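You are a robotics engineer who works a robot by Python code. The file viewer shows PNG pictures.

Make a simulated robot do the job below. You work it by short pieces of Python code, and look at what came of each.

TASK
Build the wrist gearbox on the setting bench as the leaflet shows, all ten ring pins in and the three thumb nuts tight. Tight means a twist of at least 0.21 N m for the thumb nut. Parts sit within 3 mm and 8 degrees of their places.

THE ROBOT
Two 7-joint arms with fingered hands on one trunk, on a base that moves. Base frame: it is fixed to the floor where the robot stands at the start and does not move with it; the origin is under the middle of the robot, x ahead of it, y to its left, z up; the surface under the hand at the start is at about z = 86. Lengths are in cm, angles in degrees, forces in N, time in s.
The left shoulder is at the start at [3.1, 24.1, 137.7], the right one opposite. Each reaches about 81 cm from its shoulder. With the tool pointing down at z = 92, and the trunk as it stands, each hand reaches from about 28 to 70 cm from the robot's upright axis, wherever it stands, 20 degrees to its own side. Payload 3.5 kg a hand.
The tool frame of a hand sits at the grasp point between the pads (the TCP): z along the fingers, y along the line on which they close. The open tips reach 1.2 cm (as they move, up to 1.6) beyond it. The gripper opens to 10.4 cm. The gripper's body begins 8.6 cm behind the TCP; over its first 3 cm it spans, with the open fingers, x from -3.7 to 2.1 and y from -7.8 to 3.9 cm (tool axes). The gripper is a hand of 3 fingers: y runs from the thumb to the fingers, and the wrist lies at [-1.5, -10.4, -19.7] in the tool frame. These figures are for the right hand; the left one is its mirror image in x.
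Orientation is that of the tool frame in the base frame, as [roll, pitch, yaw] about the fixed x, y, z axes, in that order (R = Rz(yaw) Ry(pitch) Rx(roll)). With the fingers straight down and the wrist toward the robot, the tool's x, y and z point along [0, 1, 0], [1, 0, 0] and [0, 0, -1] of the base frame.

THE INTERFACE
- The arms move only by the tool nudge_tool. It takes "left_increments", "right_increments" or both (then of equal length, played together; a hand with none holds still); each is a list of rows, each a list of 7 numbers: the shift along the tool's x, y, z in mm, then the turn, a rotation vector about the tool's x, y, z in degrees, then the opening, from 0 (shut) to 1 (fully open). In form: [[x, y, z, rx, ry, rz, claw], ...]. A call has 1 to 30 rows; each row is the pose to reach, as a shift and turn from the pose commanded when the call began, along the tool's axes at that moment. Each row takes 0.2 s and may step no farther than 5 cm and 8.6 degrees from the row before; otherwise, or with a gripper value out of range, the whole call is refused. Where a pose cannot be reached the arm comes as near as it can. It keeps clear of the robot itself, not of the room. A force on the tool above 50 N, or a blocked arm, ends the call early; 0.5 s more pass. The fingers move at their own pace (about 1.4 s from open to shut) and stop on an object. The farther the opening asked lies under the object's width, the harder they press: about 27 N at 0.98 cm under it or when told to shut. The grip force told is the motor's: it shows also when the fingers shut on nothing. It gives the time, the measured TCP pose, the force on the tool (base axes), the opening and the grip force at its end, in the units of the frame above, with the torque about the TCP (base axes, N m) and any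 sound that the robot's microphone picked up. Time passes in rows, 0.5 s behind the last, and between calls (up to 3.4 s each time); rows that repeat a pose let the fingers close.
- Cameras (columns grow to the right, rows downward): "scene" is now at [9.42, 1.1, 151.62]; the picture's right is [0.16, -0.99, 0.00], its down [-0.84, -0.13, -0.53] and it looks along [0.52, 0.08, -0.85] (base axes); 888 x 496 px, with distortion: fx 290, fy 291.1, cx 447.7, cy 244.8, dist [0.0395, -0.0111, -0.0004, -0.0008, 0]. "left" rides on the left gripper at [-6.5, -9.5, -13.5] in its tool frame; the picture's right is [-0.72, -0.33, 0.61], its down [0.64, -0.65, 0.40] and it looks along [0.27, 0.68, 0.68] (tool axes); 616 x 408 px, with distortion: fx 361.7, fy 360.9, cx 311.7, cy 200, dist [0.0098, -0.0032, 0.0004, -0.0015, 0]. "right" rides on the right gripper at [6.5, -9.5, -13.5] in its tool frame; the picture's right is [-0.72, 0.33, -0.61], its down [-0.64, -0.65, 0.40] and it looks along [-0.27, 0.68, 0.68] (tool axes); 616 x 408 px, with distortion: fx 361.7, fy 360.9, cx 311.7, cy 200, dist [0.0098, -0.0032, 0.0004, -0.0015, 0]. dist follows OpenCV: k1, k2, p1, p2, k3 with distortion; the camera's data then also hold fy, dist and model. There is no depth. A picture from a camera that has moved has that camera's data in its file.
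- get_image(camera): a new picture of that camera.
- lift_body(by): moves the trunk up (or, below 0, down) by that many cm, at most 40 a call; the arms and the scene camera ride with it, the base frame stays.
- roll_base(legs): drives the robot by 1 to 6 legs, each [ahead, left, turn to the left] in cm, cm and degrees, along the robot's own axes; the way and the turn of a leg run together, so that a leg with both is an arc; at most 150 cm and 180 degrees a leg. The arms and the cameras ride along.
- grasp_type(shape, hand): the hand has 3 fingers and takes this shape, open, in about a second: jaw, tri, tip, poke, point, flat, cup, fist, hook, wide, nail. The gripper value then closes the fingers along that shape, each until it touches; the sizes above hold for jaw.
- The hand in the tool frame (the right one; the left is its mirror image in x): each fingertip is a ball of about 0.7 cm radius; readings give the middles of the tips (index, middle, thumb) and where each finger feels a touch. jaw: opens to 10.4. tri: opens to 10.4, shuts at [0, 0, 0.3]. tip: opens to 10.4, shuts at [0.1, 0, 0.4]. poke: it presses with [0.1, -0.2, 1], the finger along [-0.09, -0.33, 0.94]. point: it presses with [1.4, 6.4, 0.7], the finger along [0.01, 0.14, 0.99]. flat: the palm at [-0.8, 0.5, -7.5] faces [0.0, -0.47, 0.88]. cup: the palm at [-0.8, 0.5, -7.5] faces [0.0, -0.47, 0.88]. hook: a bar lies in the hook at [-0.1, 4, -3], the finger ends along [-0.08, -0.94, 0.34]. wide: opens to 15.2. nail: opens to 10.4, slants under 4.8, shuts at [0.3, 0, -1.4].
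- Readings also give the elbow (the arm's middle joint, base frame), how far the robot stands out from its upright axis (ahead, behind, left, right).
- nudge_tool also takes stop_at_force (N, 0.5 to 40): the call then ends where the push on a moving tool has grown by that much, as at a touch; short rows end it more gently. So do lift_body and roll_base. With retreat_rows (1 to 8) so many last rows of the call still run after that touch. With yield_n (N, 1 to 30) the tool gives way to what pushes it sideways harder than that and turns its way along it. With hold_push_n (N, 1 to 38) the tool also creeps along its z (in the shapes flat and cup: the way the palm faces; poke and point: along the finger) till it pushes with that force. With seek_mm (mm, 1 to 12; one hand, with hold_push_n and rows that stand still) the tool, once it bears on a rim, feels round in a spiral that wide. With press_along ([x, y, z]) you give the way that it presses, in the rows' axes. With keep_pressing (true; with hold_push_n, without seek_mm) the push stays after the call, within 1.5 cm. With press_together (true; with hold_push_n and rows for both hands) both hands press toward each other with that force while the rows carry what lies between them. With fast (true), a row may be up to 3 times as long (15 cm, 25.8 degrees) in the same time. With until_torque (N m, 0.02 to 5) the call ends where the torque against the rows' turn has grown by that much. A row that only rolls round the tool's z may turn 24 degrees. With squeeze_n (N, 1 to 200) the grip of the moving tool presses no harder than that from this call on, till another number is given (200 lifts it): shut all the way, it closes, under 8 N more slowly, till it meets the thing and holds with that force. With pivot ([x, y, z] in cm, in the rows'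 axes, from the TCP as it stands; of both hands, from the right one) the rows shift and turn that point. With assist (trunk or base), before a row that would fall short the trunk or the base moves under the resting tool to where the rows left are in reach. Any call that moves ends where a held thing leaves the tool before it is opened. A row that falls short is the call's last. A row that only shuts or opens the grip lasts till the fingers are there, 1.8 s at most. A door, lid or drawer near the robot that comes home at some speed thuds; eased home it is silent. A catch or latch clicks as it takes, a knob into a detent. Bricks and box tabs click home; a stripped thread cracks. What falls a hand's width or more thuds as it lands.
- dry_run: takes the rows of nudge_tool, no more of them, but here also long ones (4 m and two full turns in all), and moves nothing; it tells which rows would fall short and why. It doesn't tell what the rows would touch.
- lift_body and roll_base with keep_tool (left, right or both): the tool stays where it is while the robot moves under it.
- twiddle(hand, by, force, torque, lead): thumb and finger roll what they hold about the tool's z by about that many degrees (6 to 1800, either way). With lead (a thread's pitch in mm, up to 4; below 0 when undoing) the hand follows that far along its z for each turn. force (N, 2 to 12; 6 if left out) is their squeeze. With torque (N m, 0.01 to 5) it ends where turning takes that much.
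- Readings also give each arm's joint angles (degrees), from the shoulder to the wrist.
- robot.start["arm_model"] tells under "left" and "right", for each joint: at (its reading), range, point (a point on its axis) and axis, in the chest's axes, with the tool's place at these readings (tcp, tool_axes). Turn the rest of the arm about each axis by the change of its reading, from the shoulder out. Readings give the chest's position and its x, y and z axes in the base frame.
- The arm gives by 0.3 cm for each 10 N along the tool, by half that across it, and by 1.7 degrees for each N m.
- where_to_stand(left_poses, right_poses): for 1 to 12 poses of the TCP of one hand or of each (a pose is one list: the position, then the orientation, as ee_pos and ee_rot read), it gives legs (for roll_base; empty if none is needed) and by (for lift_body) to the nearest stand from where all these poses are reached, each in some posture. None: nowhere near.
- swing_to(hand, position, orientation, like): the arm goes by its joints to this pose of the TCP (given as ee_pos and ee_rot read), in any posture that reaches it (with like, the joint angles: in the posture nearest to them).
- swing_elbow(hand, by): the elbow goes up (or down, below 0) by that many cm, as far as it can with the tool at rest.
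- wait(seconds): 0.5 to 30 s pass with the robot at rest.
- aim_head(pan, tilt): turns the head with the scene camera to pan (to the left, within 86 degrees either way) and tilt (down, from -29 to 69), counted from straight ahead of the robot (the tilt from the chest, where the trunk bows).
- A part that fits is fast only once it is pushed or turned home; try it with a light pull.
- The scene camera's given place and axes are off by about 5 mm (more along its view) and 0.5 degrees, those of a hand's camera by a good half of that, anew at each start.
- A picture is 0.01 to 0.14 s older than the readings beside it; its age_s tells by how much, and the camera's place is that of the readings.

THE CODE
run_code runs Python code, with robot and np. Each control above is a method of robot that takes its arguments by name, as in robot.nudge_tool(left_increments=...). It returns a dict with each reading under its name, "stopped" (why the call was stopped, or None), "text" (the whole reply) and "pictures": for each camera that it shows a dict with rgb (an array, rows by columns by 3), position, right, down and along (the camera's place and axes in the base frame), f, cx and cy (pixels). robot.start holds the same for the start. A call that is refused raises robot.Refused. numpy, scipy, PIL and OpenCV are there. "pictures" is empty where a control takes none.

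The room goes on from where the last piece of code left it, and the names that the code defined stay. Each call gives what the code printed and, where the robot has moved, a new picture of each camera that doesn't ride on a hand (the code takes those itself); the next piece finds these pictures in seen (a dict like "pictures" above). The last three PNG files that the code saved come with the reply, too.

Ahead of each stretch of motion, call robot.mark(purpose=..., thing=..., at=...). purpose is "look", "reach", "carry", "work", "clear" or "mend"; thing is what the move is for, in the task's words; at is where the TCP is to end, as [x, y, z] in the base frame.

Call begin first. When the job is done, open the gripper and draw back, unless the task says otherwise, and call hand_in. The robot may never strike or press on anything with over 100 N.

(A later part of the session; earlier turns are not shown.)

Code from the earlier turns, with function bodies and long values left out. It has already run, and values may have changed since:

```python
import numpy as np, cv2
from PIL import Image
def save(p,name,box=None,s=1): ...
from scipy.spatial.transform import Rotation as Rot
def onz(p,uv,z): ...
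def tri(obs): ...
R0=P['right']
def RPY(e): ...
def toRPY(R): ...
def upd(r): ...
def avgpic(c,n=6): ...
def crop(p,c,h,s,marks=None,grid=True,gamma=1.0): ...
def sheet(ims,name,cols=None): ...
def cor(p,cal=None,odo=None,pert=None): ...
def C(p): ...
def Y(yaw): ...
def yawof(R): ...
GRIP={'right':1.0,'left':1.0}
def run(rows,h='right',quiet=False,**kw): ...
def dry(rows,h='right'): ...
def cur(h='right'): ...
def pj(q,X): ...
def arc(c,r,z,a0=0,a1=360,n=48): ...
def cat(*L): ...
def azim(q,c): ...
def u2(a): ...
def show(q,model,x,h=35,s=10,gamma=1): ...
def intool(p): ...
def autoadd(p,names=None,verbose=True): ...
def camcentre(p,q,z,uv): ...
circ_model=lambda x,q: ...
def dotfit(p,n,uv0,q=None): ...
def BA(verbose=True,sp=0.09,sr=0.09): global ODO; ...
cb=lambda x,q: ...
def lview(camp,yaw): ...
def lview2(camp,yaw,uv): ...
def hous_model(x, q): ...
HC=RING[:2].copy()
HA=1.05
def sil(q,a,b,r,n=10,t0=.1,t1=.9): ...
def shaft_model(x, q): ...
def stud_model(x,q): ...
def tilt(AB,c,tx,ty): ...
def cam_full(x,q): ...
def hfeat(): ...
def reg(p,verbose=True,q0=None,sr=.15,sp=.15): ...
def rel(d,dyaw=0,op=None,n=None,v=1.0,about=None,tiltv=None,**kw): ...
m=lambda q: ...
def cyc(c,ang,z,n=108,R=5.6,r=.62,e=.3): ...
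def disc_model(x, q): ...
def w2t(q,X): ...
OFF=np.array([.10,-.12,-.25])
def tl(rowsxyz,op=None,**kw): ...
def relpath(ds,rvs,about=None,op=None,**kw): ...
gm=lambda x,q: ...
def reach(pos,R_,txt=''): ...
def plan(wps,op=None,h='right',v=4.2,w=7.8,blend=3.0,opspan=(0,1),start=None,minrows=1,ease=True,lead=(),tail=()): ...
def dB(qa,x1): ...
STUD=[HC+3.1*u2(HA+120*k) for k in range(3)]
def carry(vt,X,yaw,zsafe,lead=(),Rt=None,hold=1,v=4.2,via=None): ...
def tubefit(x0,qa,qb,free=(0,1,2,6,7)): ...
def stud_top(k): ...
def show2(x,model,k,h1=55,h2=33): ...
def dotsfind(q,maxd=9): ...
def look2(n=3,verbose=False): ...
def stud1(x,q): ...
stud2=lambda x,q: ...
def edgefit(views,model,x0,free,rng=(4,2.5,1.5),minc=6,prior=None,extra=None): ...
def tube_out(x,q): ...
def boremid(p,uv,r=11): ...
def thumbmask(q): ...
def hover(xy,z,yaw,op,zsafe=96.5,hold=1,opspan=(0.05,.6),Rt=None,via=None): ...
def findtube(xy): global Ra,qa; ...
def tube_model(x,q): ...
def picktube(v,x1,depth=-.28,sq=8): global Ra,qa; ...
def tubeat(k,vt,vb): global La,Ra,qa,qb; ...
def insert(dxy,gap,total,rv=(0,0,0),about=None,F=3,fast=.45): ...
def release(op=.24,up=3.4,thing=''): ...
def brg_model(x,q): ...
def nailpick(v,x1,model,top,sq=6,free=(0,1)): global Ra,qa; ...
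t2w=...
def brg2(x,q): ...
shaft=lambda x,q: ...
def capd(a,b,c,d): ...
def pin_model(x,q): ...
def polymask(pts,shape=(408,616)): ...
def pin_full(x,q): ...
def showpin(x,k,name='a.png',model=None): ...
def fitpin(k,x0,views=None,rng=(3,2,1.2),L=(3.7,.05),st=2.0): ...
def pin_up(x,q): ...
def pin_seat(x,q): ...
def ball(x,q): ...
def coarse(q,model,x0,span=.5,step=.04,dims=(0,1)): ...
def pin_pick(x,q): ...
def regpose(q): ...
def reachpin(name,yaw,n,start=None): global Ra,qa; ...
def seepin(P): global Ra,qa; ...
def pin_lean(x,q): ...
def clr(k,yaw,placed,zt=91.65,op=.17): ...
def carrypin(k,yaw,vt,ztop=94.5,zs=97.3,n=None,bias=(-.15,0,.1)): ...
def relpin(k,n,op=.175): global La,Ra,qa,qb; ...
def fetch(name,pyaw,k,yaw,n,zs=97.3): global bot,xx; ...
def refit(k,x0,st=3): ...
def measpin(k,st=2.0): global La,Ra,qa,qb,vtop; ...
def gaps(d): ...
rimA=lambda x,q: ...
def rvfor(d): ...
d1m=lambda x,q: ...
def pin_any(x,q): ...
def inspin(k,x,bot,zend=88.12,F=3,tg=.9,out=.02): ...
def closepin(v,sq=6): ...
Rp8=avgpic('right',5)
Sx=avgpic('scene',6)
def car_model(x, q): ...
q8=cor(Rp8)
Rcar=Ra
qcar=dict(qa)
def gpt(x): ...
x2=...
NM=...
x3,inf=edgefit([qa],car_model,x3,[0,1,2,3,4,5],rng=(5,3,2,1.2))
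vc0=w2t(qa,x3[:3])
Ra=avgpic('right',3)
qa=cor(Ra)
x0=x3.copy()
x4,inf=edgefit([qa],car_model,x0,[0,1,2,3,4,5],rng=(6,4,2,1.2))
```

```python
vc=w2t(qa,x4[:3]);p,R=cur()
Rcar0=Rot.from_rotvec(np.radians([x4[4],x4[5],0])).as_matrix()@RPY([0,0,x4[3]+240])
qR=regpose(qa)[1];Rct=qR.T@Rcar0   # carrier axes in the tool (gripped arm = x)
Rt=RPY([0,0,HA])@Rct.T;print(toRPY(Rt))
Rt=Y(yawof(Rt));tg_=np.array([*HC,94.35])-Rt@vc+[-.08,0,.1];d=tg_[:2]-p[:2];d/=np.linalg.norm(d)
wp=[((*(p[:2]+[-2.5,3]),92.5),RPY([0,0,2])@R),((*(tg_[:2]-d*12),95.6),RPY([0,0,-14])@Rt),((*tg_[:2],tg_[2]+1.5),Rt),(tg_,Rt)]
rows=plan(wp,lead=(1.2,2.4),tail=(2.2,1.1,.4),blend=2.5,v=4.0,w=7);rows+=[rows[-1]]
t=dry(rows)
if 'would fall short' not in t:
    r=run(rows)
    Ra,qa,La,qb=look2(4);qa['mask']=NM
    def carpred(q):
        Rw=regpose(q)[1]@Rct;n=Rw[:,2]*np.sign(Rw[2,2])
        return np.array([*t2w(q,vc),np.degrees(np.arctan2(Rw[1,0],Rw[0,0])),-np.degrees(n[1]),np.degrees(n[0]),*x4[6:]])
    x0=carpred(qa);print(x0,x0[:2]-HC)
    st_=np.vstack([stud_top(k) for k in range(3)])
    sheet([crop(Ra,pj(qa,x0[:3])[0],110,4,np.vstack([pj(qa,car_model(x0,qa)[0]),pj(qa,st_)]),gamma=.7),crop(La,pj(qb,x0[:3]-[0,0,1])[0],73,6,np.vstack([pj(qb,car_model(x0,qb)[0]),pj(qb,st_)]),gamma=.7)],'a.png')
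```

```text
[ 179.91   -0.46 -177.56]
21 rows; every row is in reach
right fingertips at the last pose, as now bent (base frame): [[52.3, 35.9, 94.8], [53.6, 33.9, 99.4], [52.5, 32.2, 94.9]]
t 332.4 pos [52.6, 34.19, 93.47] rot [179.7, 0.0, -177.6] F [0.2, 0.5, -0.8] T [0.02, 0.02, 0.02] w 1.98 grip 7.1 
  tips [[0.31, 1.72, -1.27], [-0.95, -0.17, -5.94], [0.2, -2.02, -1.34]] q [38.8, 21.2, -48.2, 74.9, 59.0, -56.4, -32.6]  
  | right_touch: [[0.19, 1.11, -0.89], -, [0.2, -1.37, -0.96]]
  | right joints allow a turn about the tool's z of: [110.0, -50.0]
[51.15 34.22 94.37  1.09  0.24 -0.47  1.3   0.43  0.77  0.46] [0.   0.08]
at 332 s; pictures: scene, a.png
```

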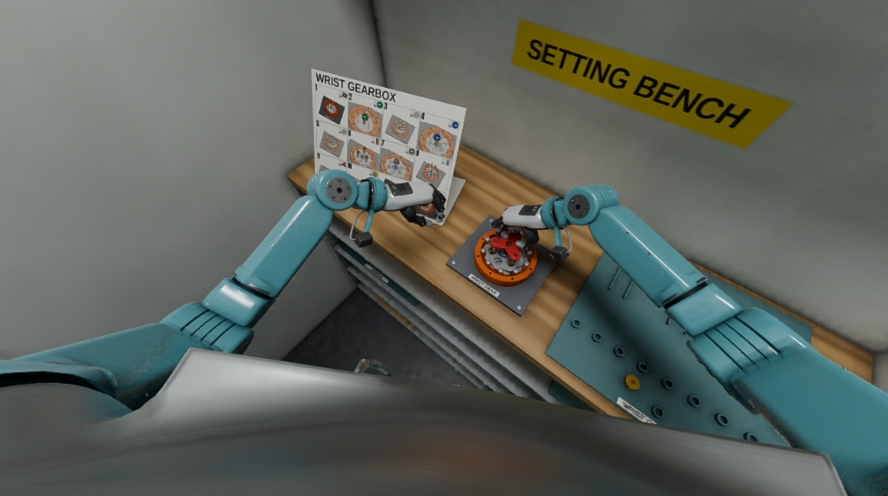

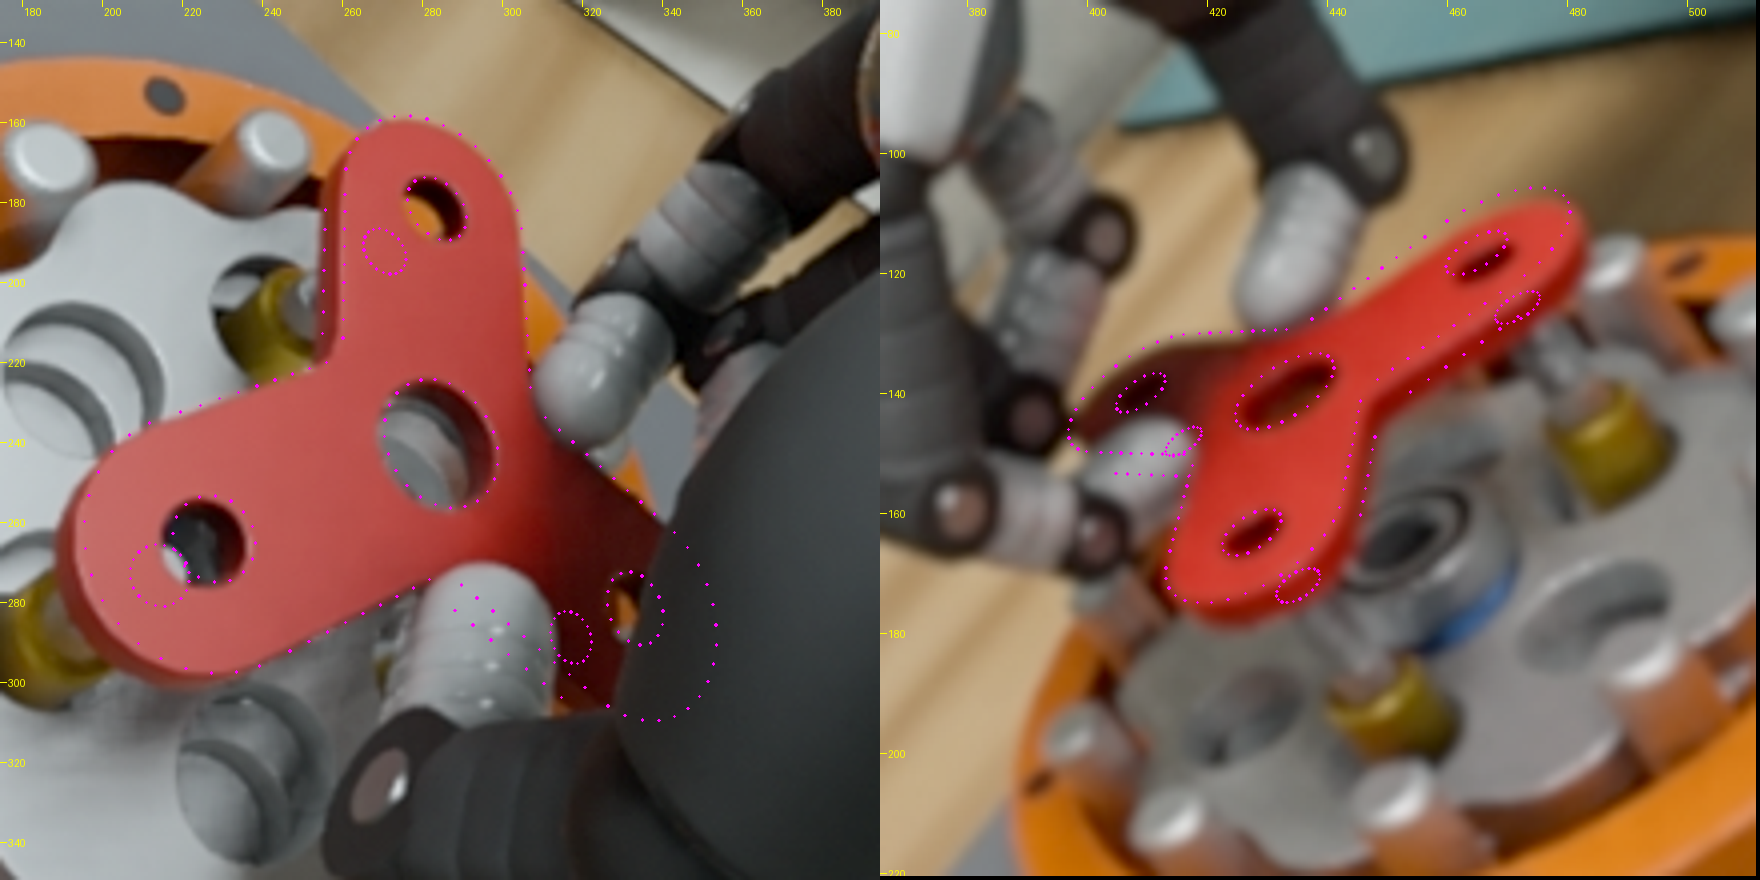

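```python
qb['mask']=polymask([(380,140),(398,150),(408,143),(418,144),(418,156),(405,162),(380,175)])|polymask([(424,118),(440,115),(440,128),(426,131)])
def carfit(x0,rng=(3,2,1.2)):
    x,inf=edgefit([qa,qb],car_model,x0,[0,1,2,3,4,5,9],rng=rng,minc=5,prior={9:(.52,.04)})
    T=Rot.from_rotvec(np.radians([x[4],x[5],0])).as_matrix()
    print(x,inf,'centre off',x[:2]-HC)
    H=[x[:3]+T@np.array([*(3.1*u2(x[3]+120*k)),-x[9]]) for k in range(3)]
    for k in range(3): print(' hole',k,'off',H[k][:2]-STUD[k],'bottom z %.2f'%H[k][2])
    sheet([crop(Ra,pj(qa,x[:3])[0],110,4,np.vstack([pj(qa,car_model(x,qa)[0]),pj(qa,st_)]),gamma=.7),crop(La,pj(qb,x[:3]-[0,0,.6])[0],55,8,np.vstack([pj(qb,car_model(x,qb)[0]),pj(qb,st_)]),gamma=.7)],'a.png')
    return x,H
print(STUD,qa['dx'],qb['dx'])
x5,H=carfit(x0)
```

```text
[array([54.25, 34.2 ]), array([49.55, 36.8 ]), array([49.65, 31.43])] [-0.01 -0.15  0.09  0.24 -0.02 -0.04] [-0.    0.    0.02 -0.    0.01 -0.  ]
[51.15 34.26 94.22  0.96  1.88 -1.69  1.3   0.43  0.77  0.46] n=300 inl=0.71 med=0.31 centre off [0.   0.11]
 hole 0 off [0.01 0.12] bottom z 93.85
 hole 1 off [0.02 0.13] bottom z 93.80
 hole 2 off [0.01 0.13] bottom z 93.63
at 332 s; pictures: a.png
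```

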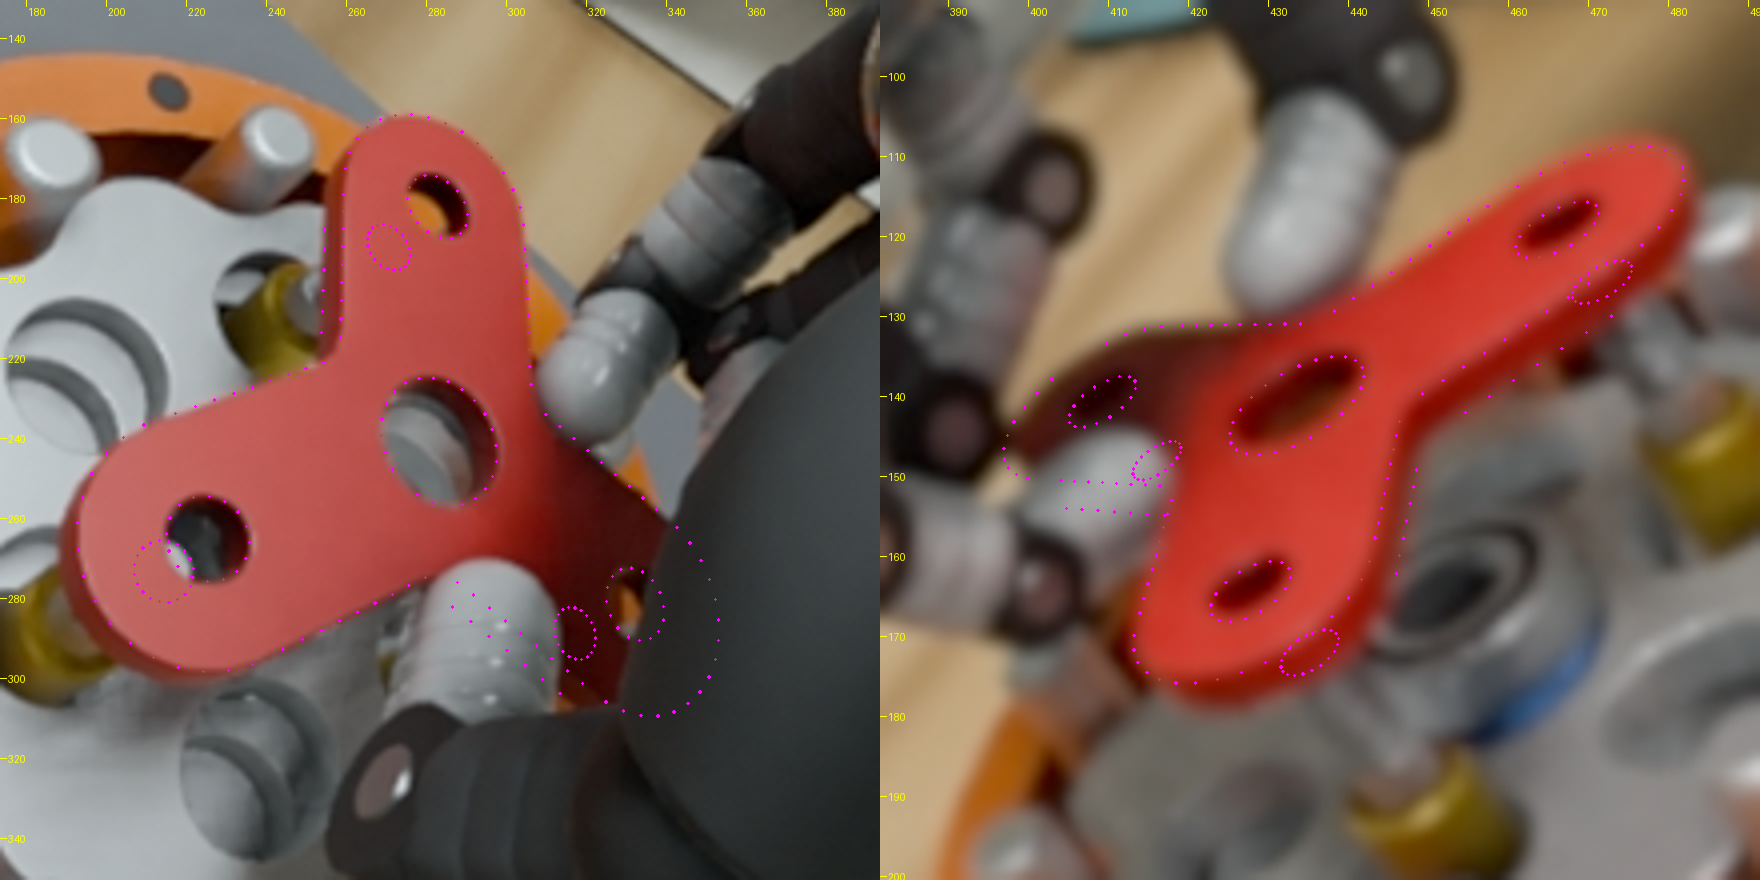

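```python
p,R=regpose(qa);cb=np.mean(H,0);dxy=HC-cb[:2];rv=np.array([-x5[4]*.85,-x5[5]*.85,HA-x5[3]])
zs=[93.6,93.4,93.2,93.0,92.7,92.3,91.9,91.65,91.45,91.28]
vc=w2t(qa,x5[:3]);Rct=regpose(qa)[1].T@Rot.from_rotvec(np.radians([x5[4],x5[5],0])).as_matrix()@RPY([0,0,x5[3]])
r=relpath([[*dxy,z-cb[2]] for z in zs],[rv]*len(zs),cb-p,stop_at_force=3)
Ra,qa,La,qb=look2(4);qa['mask']=NM;x0=carpred(qa);print(x0)
x6,H=carfit(x0)
```

```text
t 334.8 pos [52.6, 33.99, 91.03] rot [-178.8, -1.1, -177.6] F [-0.7, -1.0, 0.7] T [-0.02, 0.04, 0.04] w 1.99 grip 6.9 
  tips [[0.31, 1.72, -1.27], [-0.95, -0.17, -5.94], [0.17, -1.93, -1.51]] q [39.0, 18.9, -48.7, 68.4, 60.1, -55.2, -35.9]  
  | right_touch: [[0.16, 1.22, -0.81], -, [0.08, -1.38, -0.84]]
  | right joints allow a turn about the tool's z of: [110.0, -40.0]
[51.19 34.15 91.82  0.95  0.2  -0.56  1.3   0.43  0.77  0.46]
[51.18 34.17 91.8   1.27 -0.04  0.06  1.3   0.43  0.77  0.51] n=300 inl=0.59 med=0.40 centre off [0.03 0.02]
 hole 0 off [0.03 0.03] bottom z 91.28
 hole 1 off [0.02 0.02] bottom z 91.28
 hole 2 off [0.04 0.02] bottom z 91.29
at 335 s; pictures: scene, a.png
```

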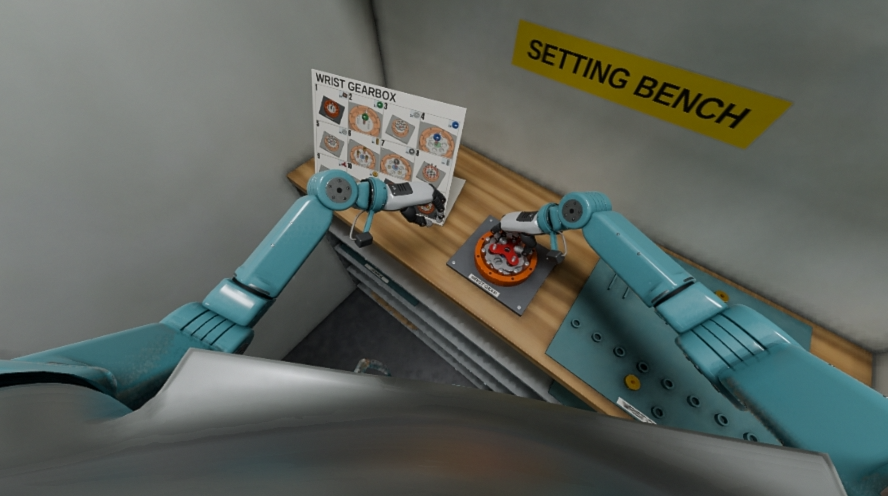

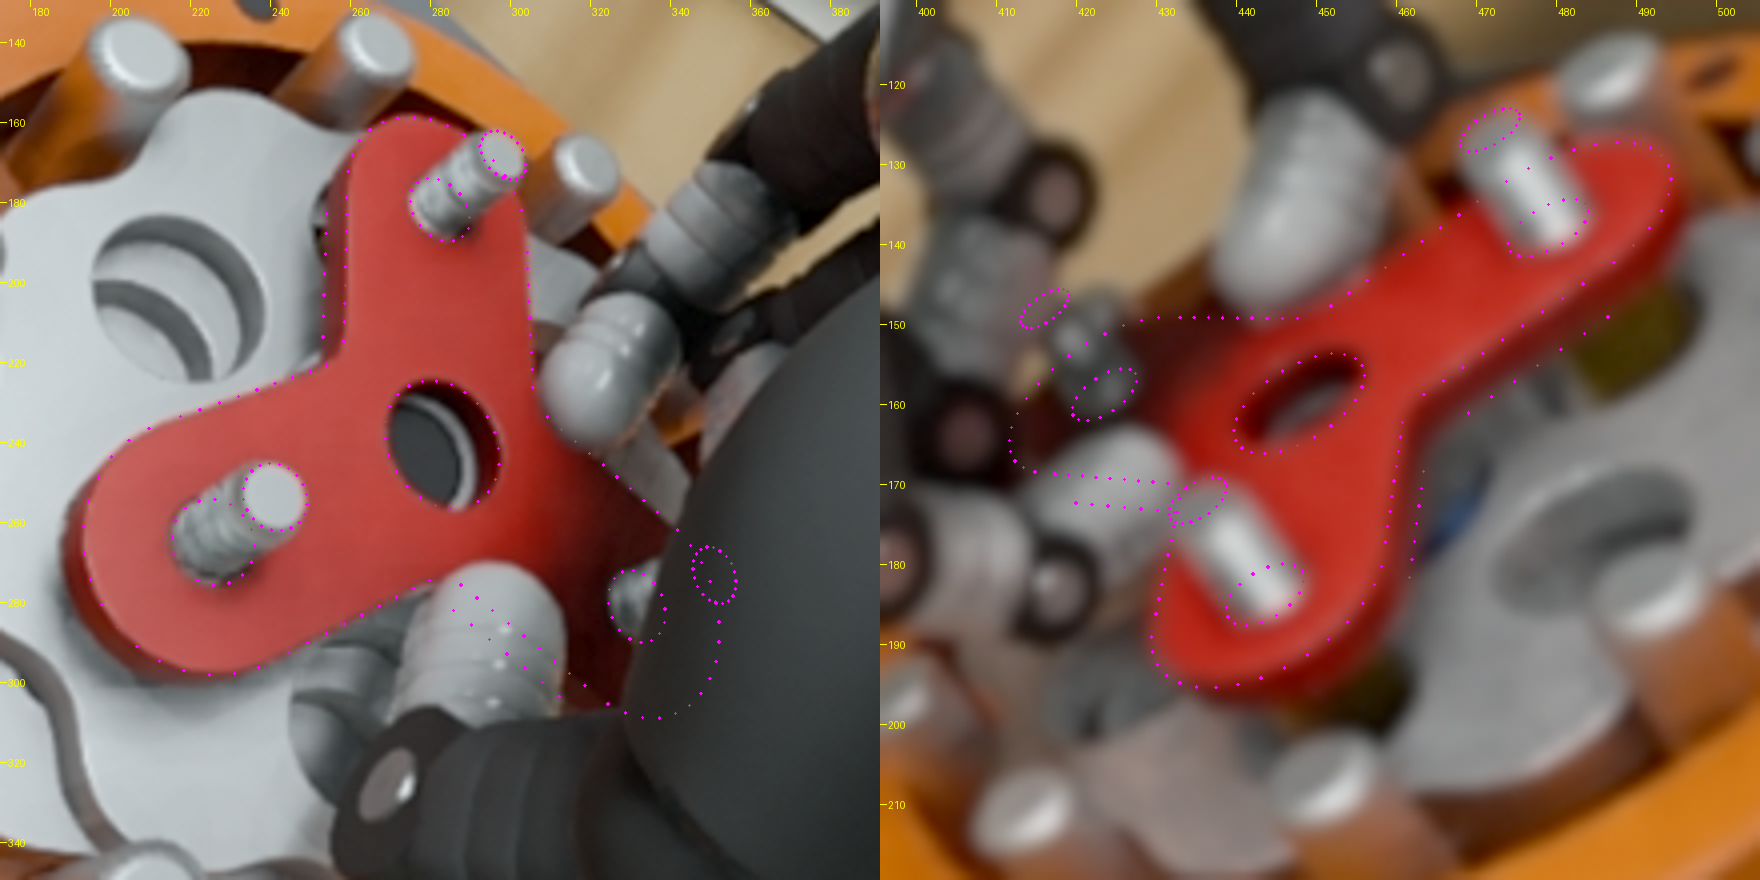

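```python
r=relpath([[-.02,-.01,-.1],[-.02,-.01,-.2]],[(0,0,0)]*2,stop_at_force=3)
p,R=cur();robot.mark(purpose="clear",thing="carrier",at=[float(p[0]),float(p[1]),float(p[2]+4.6)])
r=relpath([[0,0,0],[0,0,0.1],[0,0,.7],[0,0,2.2],[0,-.1,3.8],[0,-.4,4.7]],[[0,0,0]]*6,op=.335,quiet=True)
Ra,qa,La,qb=look2(4);qa['mask']=NM
qb.pop('mask',None)
x7,H=carfit(np.array([*HC,91.68,HA,0,0,1.3,.43,.77,.52]),rng=(2,1.2))
crop(Rcar,(92,75),45,12,gamma=.8).save('b.png')
```

```text
t 335.9 pos [52.6, 34.0, 91.03] rot [-178.8, -1.1, -177.6] F [0.3, 0.5, 1.2] T [-0.03, 0.0, 0.01] w 1.99 grip 7.1 
  tips [[0.31, 1.72, -1.27], [-0.95, -0.17, -5.94], [0.17, -1.93, -1.51]] q [39.1, 18.9, -48.7, 68.4, 60.1, -55.2, -36.0] STOP stopped in row 2 (right hand): the force on the tool changed by as much as was asked; the commanded pose now lies on the row's line, as far along as the tool got
  | right_touch: [[0.12, 1.14, -0.81], -, [0.1, -1.43, -0.77]]
  | right joints allow a turn about the tool's z of: [110.0, -40.0]
  | stopped in row 2 (right hand): the force on the tool changed by as much as was asked; the commanded pose now lies on the row's line, as far along as the tool got
[51.18 34.16 91.8   0.71 -0.91 -0.14  1.3   0.43  0.77  0.5 ] n=311 inl=0.58 med=0.38 centre off [0.03 0.01]
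 hole 0 off [ 0.03 -0.02] bottom z 91.31
 hole 1 off [0.05 0.01] bottom z 91.26
 hole 2 off [0.02 0.01] bottom z 91.35
at 338 s; pictures: scene, a.png, b.png
```

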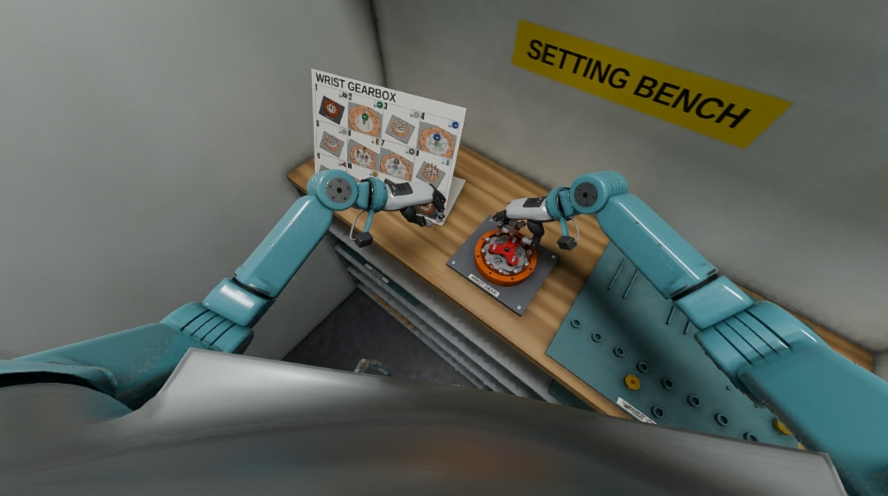

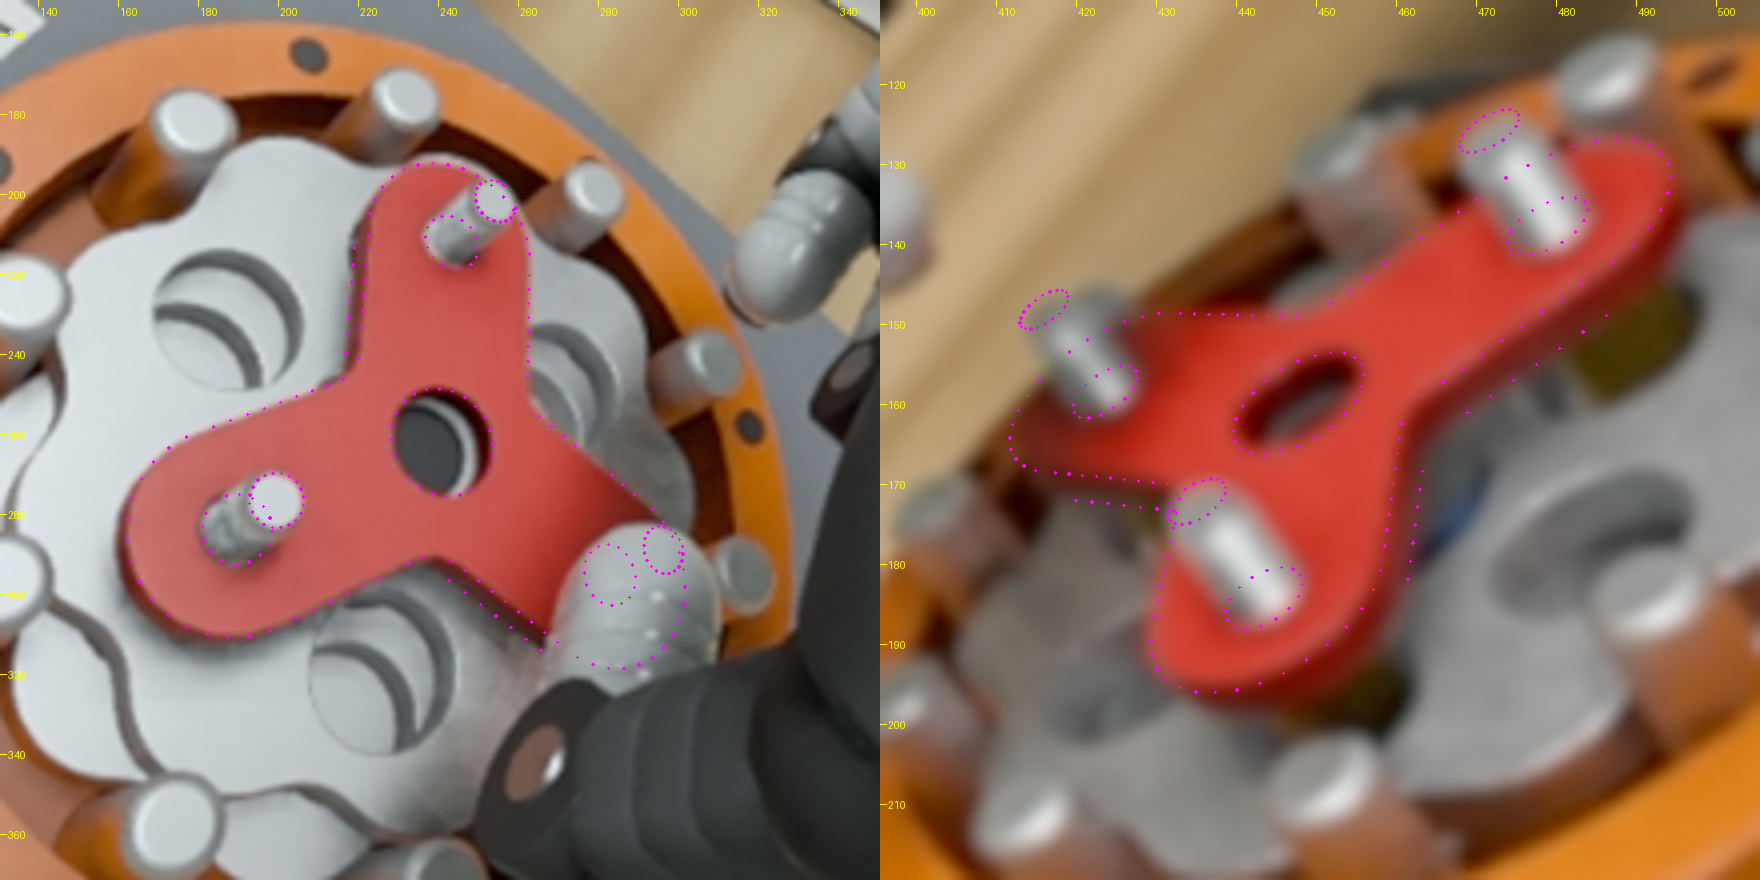

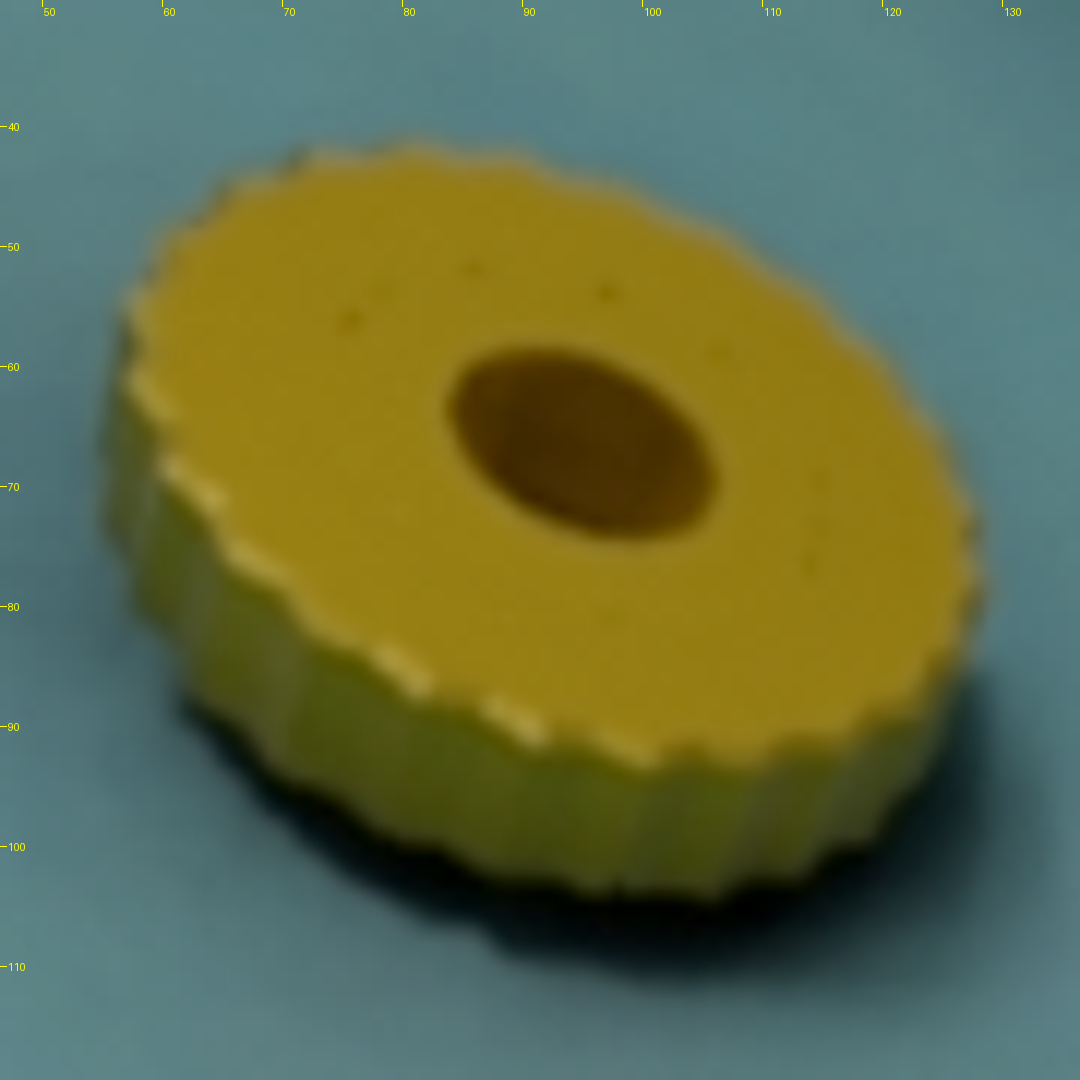

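```python
def nut_model(x,q):
    # cx,cy,ztop,R,r,h,tx,ty
    c=x[:2];a=azim(q,c)
    return tilt(cat(arc(c,x[3],x[2],n=56),arc(c,x[4],x[2],n=24),arc(c,x[3],x[2]-x[5],a-70,a+70,20)),x[:3],x[6],x[7])
qcar.pop('mask',None);qS=C(Sx);q0=C(R0)
X,e=tri([(qcar,(95,66.5)),(qS,(721,296.5))]);print(X,e)
X2,e=tri([(qcar,(95,66.5)),(q0,(267,116))]);print(X2,e)
xn,inf=edgefit([qcar],nut_model,[*onz(qcar,(95,66.5),87.9),1.6,.48,.7,0,0],[0,1,3,4,5],rng=(5,3,2,1.2));print(xn,inf)
sheet([show(qcar,nut_model,xn,45,7),crop(Sx,(721,297),16,19),crop(R0,(267,116),21,15),crop(Sx,(632,382),16,19),crop(Sx,(784,427),16,19),crop(Rp8,(296,198),30,10)],'a.png',3)
save(Ra,'b.png',box=(300,0,616,160),s=5)
```

```text
[ 74.57 -10.19  87.7 ] [array([-2.8,  3.3]), array([ 0.5, -0.7])]
[ 74.9  -10.05  87.39] [array([-0.8,  3.1]), array([ 0.2, -0.9])]
[ 74.6  -10.25  87.9    1.35   0.39   0.81   0.     0.  ] n=95 inl=0.74 med=0.32
at 338 s; pictures: a.png, b.png
```

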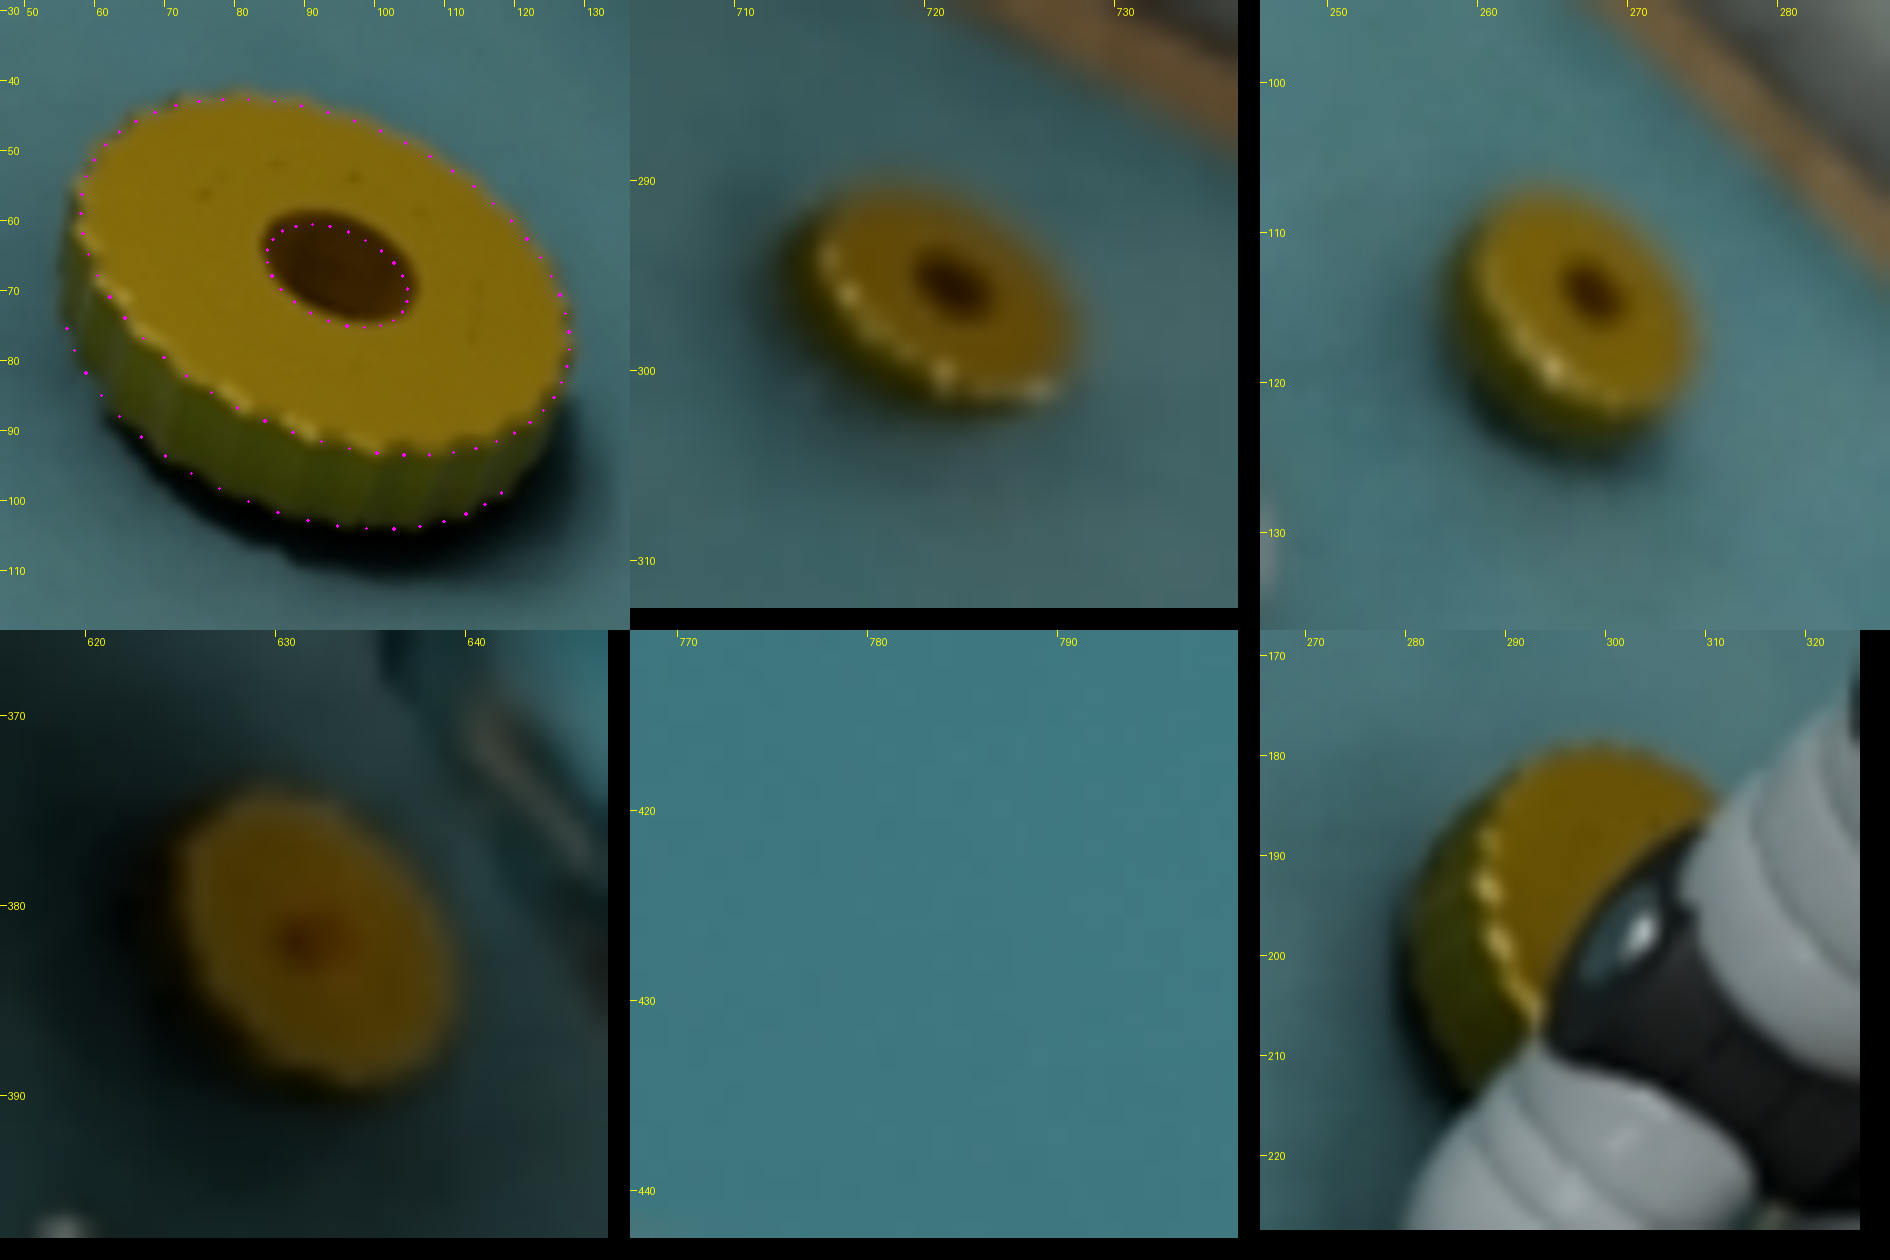

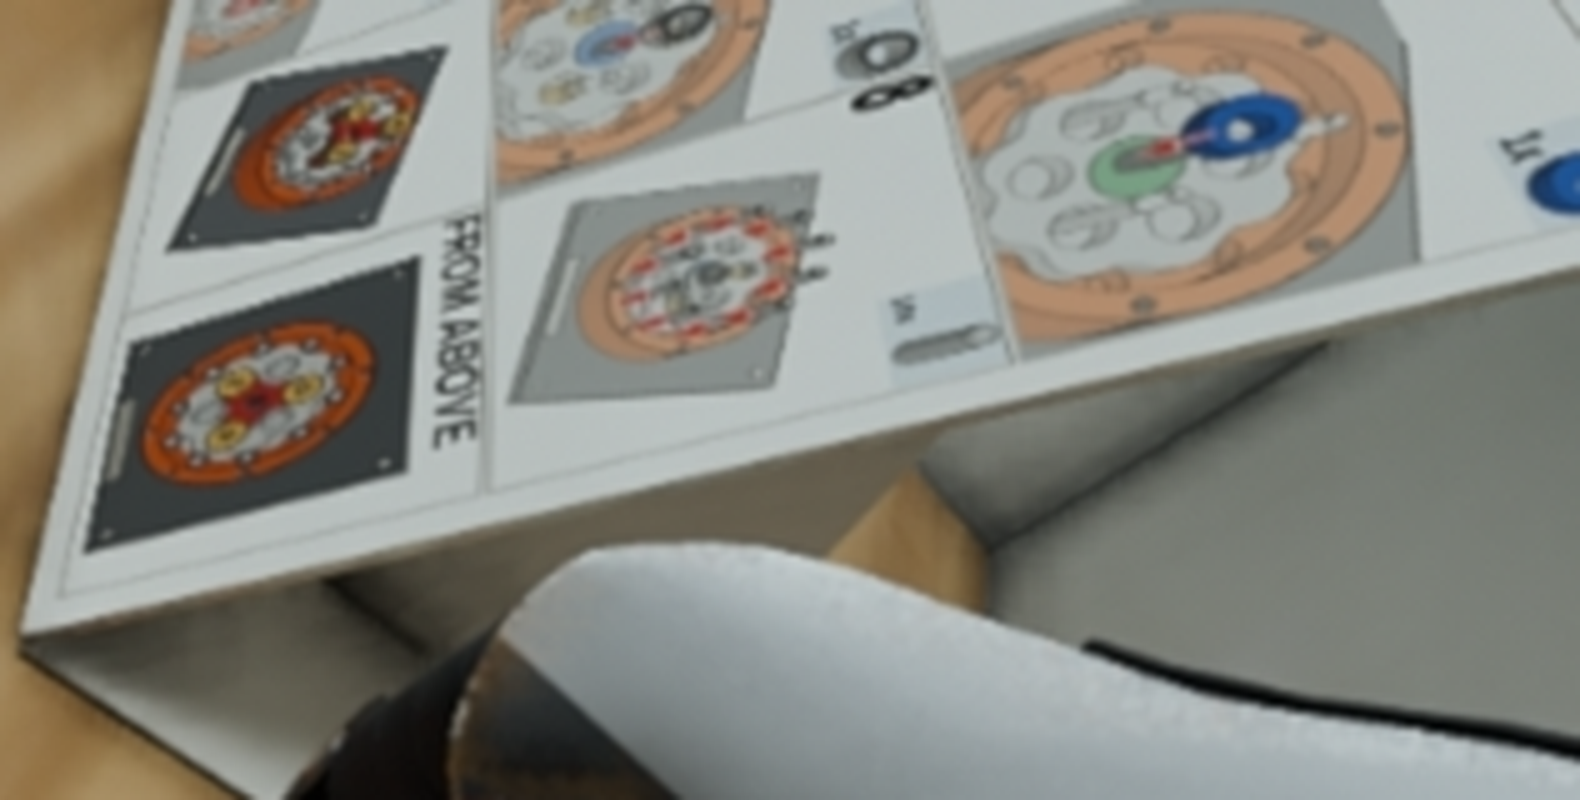

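```python
Ra=avgpic('right',8);qa=reg(Ra,False)
def unwrap(q,k,r=.39,z0=91.7,z1=93.3):
    a=azim(q,STUD[k]);th=np.radians(np.linspace(a-80,a+80,160));zs=np.linspace(z1,z0,320)
    X=np.array([[STUD[k][0]+r*np.cos(t),STUD[k][1]+r*np.sin(t),z] for z in zs for t in th]);uv=pj(q,X).astype(np.float32).reshape(320,160,2)
    im=cv2.remap(q['rgb'],uv[...,0],uv[...,1],cv2.INTER_CUBIC).astype(float).mean(2);im=(im-im.min())/(im.max()-im.min())*255
    return Image.fromarray(im.astype(np.uint8)).convert('RGB').resize((320,640))
sheet([unwrap(qa,1),unwrap(qa,2),crop(Ra,pj(qa,[*STUD[2],92.5])[0],20,16),crop(Ra,pj(qa,[*STUD[1],92.5])[0],20,16)],'a.png',2)
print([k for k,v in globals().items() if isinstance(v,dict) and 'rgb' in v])
```

```text
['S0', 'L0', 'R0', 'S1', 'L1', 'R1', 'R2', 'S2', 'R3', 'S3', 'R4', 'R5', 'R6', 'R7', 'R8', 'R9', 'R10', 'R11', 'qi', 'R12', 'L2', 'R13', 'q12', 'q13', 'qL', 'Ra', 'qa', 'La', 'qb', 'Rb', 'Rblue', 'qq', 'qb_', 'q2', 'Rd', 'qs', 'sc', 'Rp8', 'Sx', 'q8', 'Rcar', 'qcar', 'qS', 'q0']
at 338 s; pictures: a.png
```

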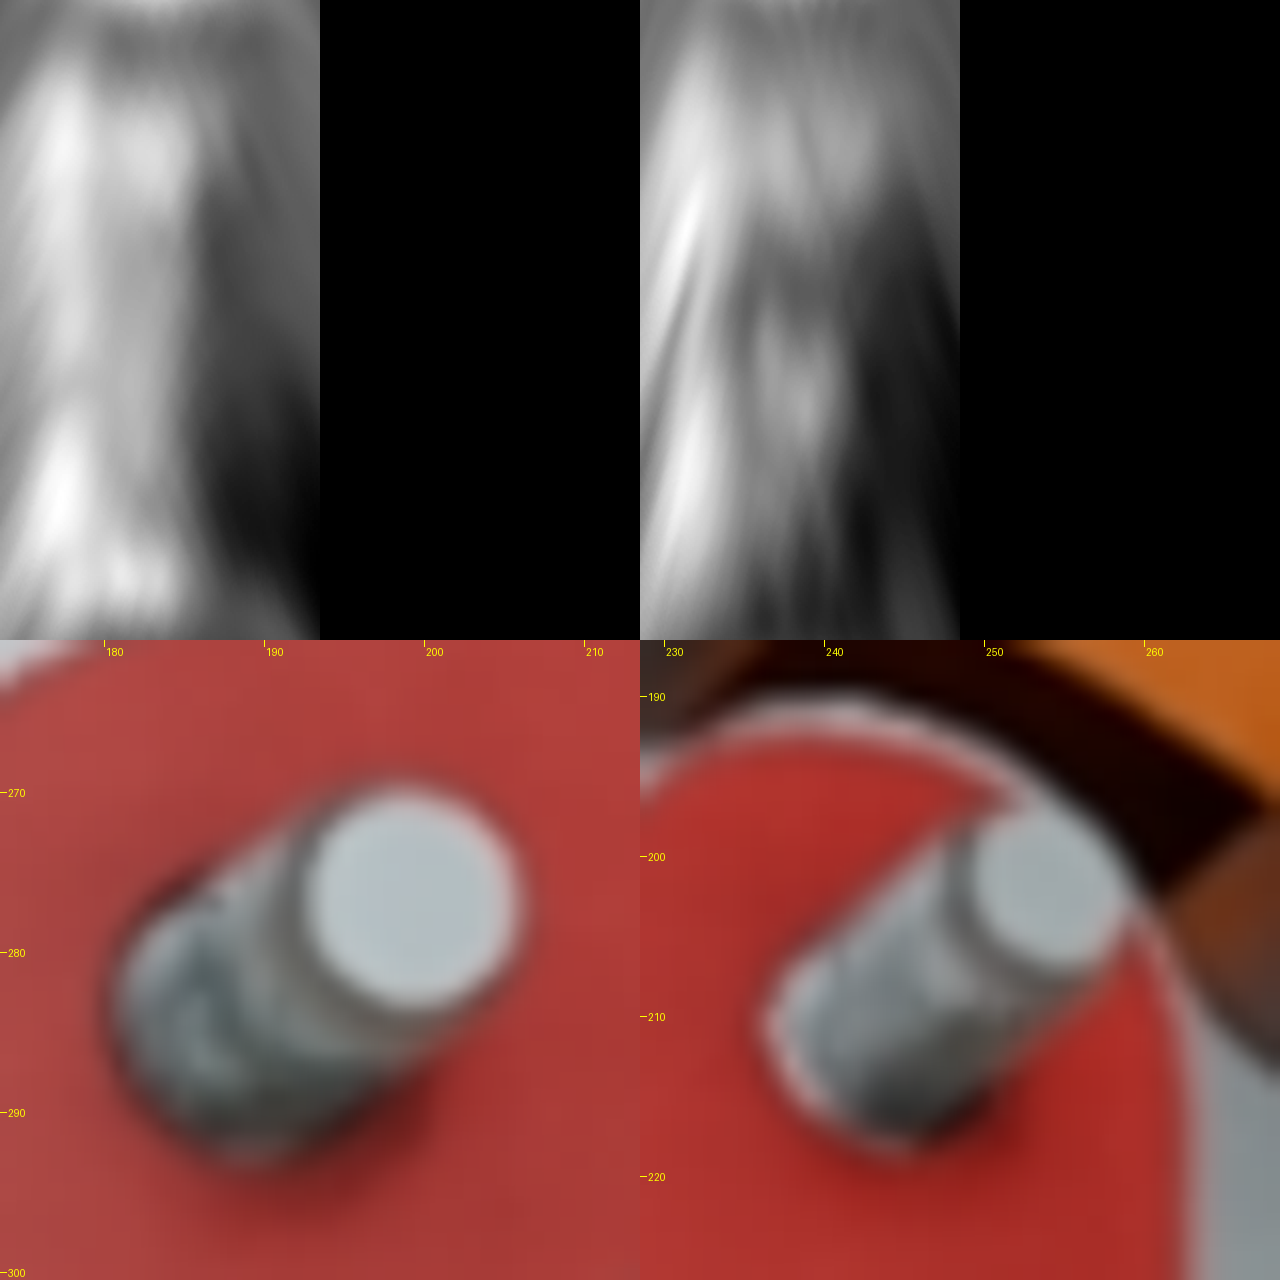

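```python
ZN=87.85
N1=onz(qS,(632.3,381.8),ZN);N1b=onz(q0,(54.5,208),ZN);print(N1,N1b,onz(qS,(721.3,295.7),ZN),xn[:3])
q8.pop('mask',None);q8['mask']=polymask([(290,215),(293,205),(298,193),(310,183),(340,170),(340,240),(280,240)])
x3n,inf=edgefit([q8],nut_model,[*onz(q8,(303,198),ZN),1.37,.42,.8,0,0],[0,1],rng=(4,2,1.2));print(x3n,inf)
NUTS={'near':np.array([*(N1[:2]+[.1,-.2]),ZN]),'back':np.array([74.6,-10.22,ZN]),'right':x3n[:3].copy()}
Rt=Y(150);VN=np.array([.21,-.08,.05]);tg=NUTS['near']-Rt@(VN-OFF)
robot.mark(purpose="reach",thing="thumb nut 1",at=[float(a) for a in tg])
r=upd(robot.grasp_type(shape='tip',hand='right'));GRIP['right']=1.0
p,R=cur();d=tg[:2]-p[:2];d/=np.linalg.norm(d)
rows=plan([((*(p[:2]+d*9),96),RPY([0,0,-6])@R),((*(tg[:2]-d*3),93.2),Rt),((*tg[:2],tg[2]+2.4),Rt)],op=.39,opspan=(0,.55),tail=(2.2,1.1,.4),blend=2.5);rows+=[rows[-1]]
t=dry(rows)
if 'would fall' not in t:
    r=run(rows)
    Ra=avgpic('right',3);qa=cor(Ra);x0=np.array([*NUTS['near'],1.37,.42,.8,0,0]);show(qa,nut_model,x0,55,9,gamma=.8).save('a.png')
```

```text
[43.4  -1.07 87.85] [43.36 -0.91 87.85] [ 74.42 -10.08  87.85] [ 74.6  -10.25  87.9 ]
[ 53.94 -25.39  87.85   1.37   0.42   0.8    0.     0.  ] n=29 inl=0.76 med=0.24
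13 rows; every row is in reach
right fingertips at the last pose, as now bent (base frame): [[46.4, 3.7, 90.2], [44.1, -2.2, 95.1], [40.5, -6.6, 90.2]]
t 342.6 pos [43.38, -1.3, 90.5] rot [179.8, 0.3, 150.2] F [0.8, 0.5, 0.7] T [-0.04, -0.03, 0.0] w 4.16 grip 0.0 
  tips [[0.08, 2.77, 0.45], [-0.96, -0.35, -4.76], [0.04, -2.85, 0.32]] q [-45.4, 69.2, -6.9, 119.3, 25.1, -18.1, 22.2]  
  | right joints allow a turn about the tool's z of: [90.0, -10.0]
at 343 s; pictures: scene, a.png
```

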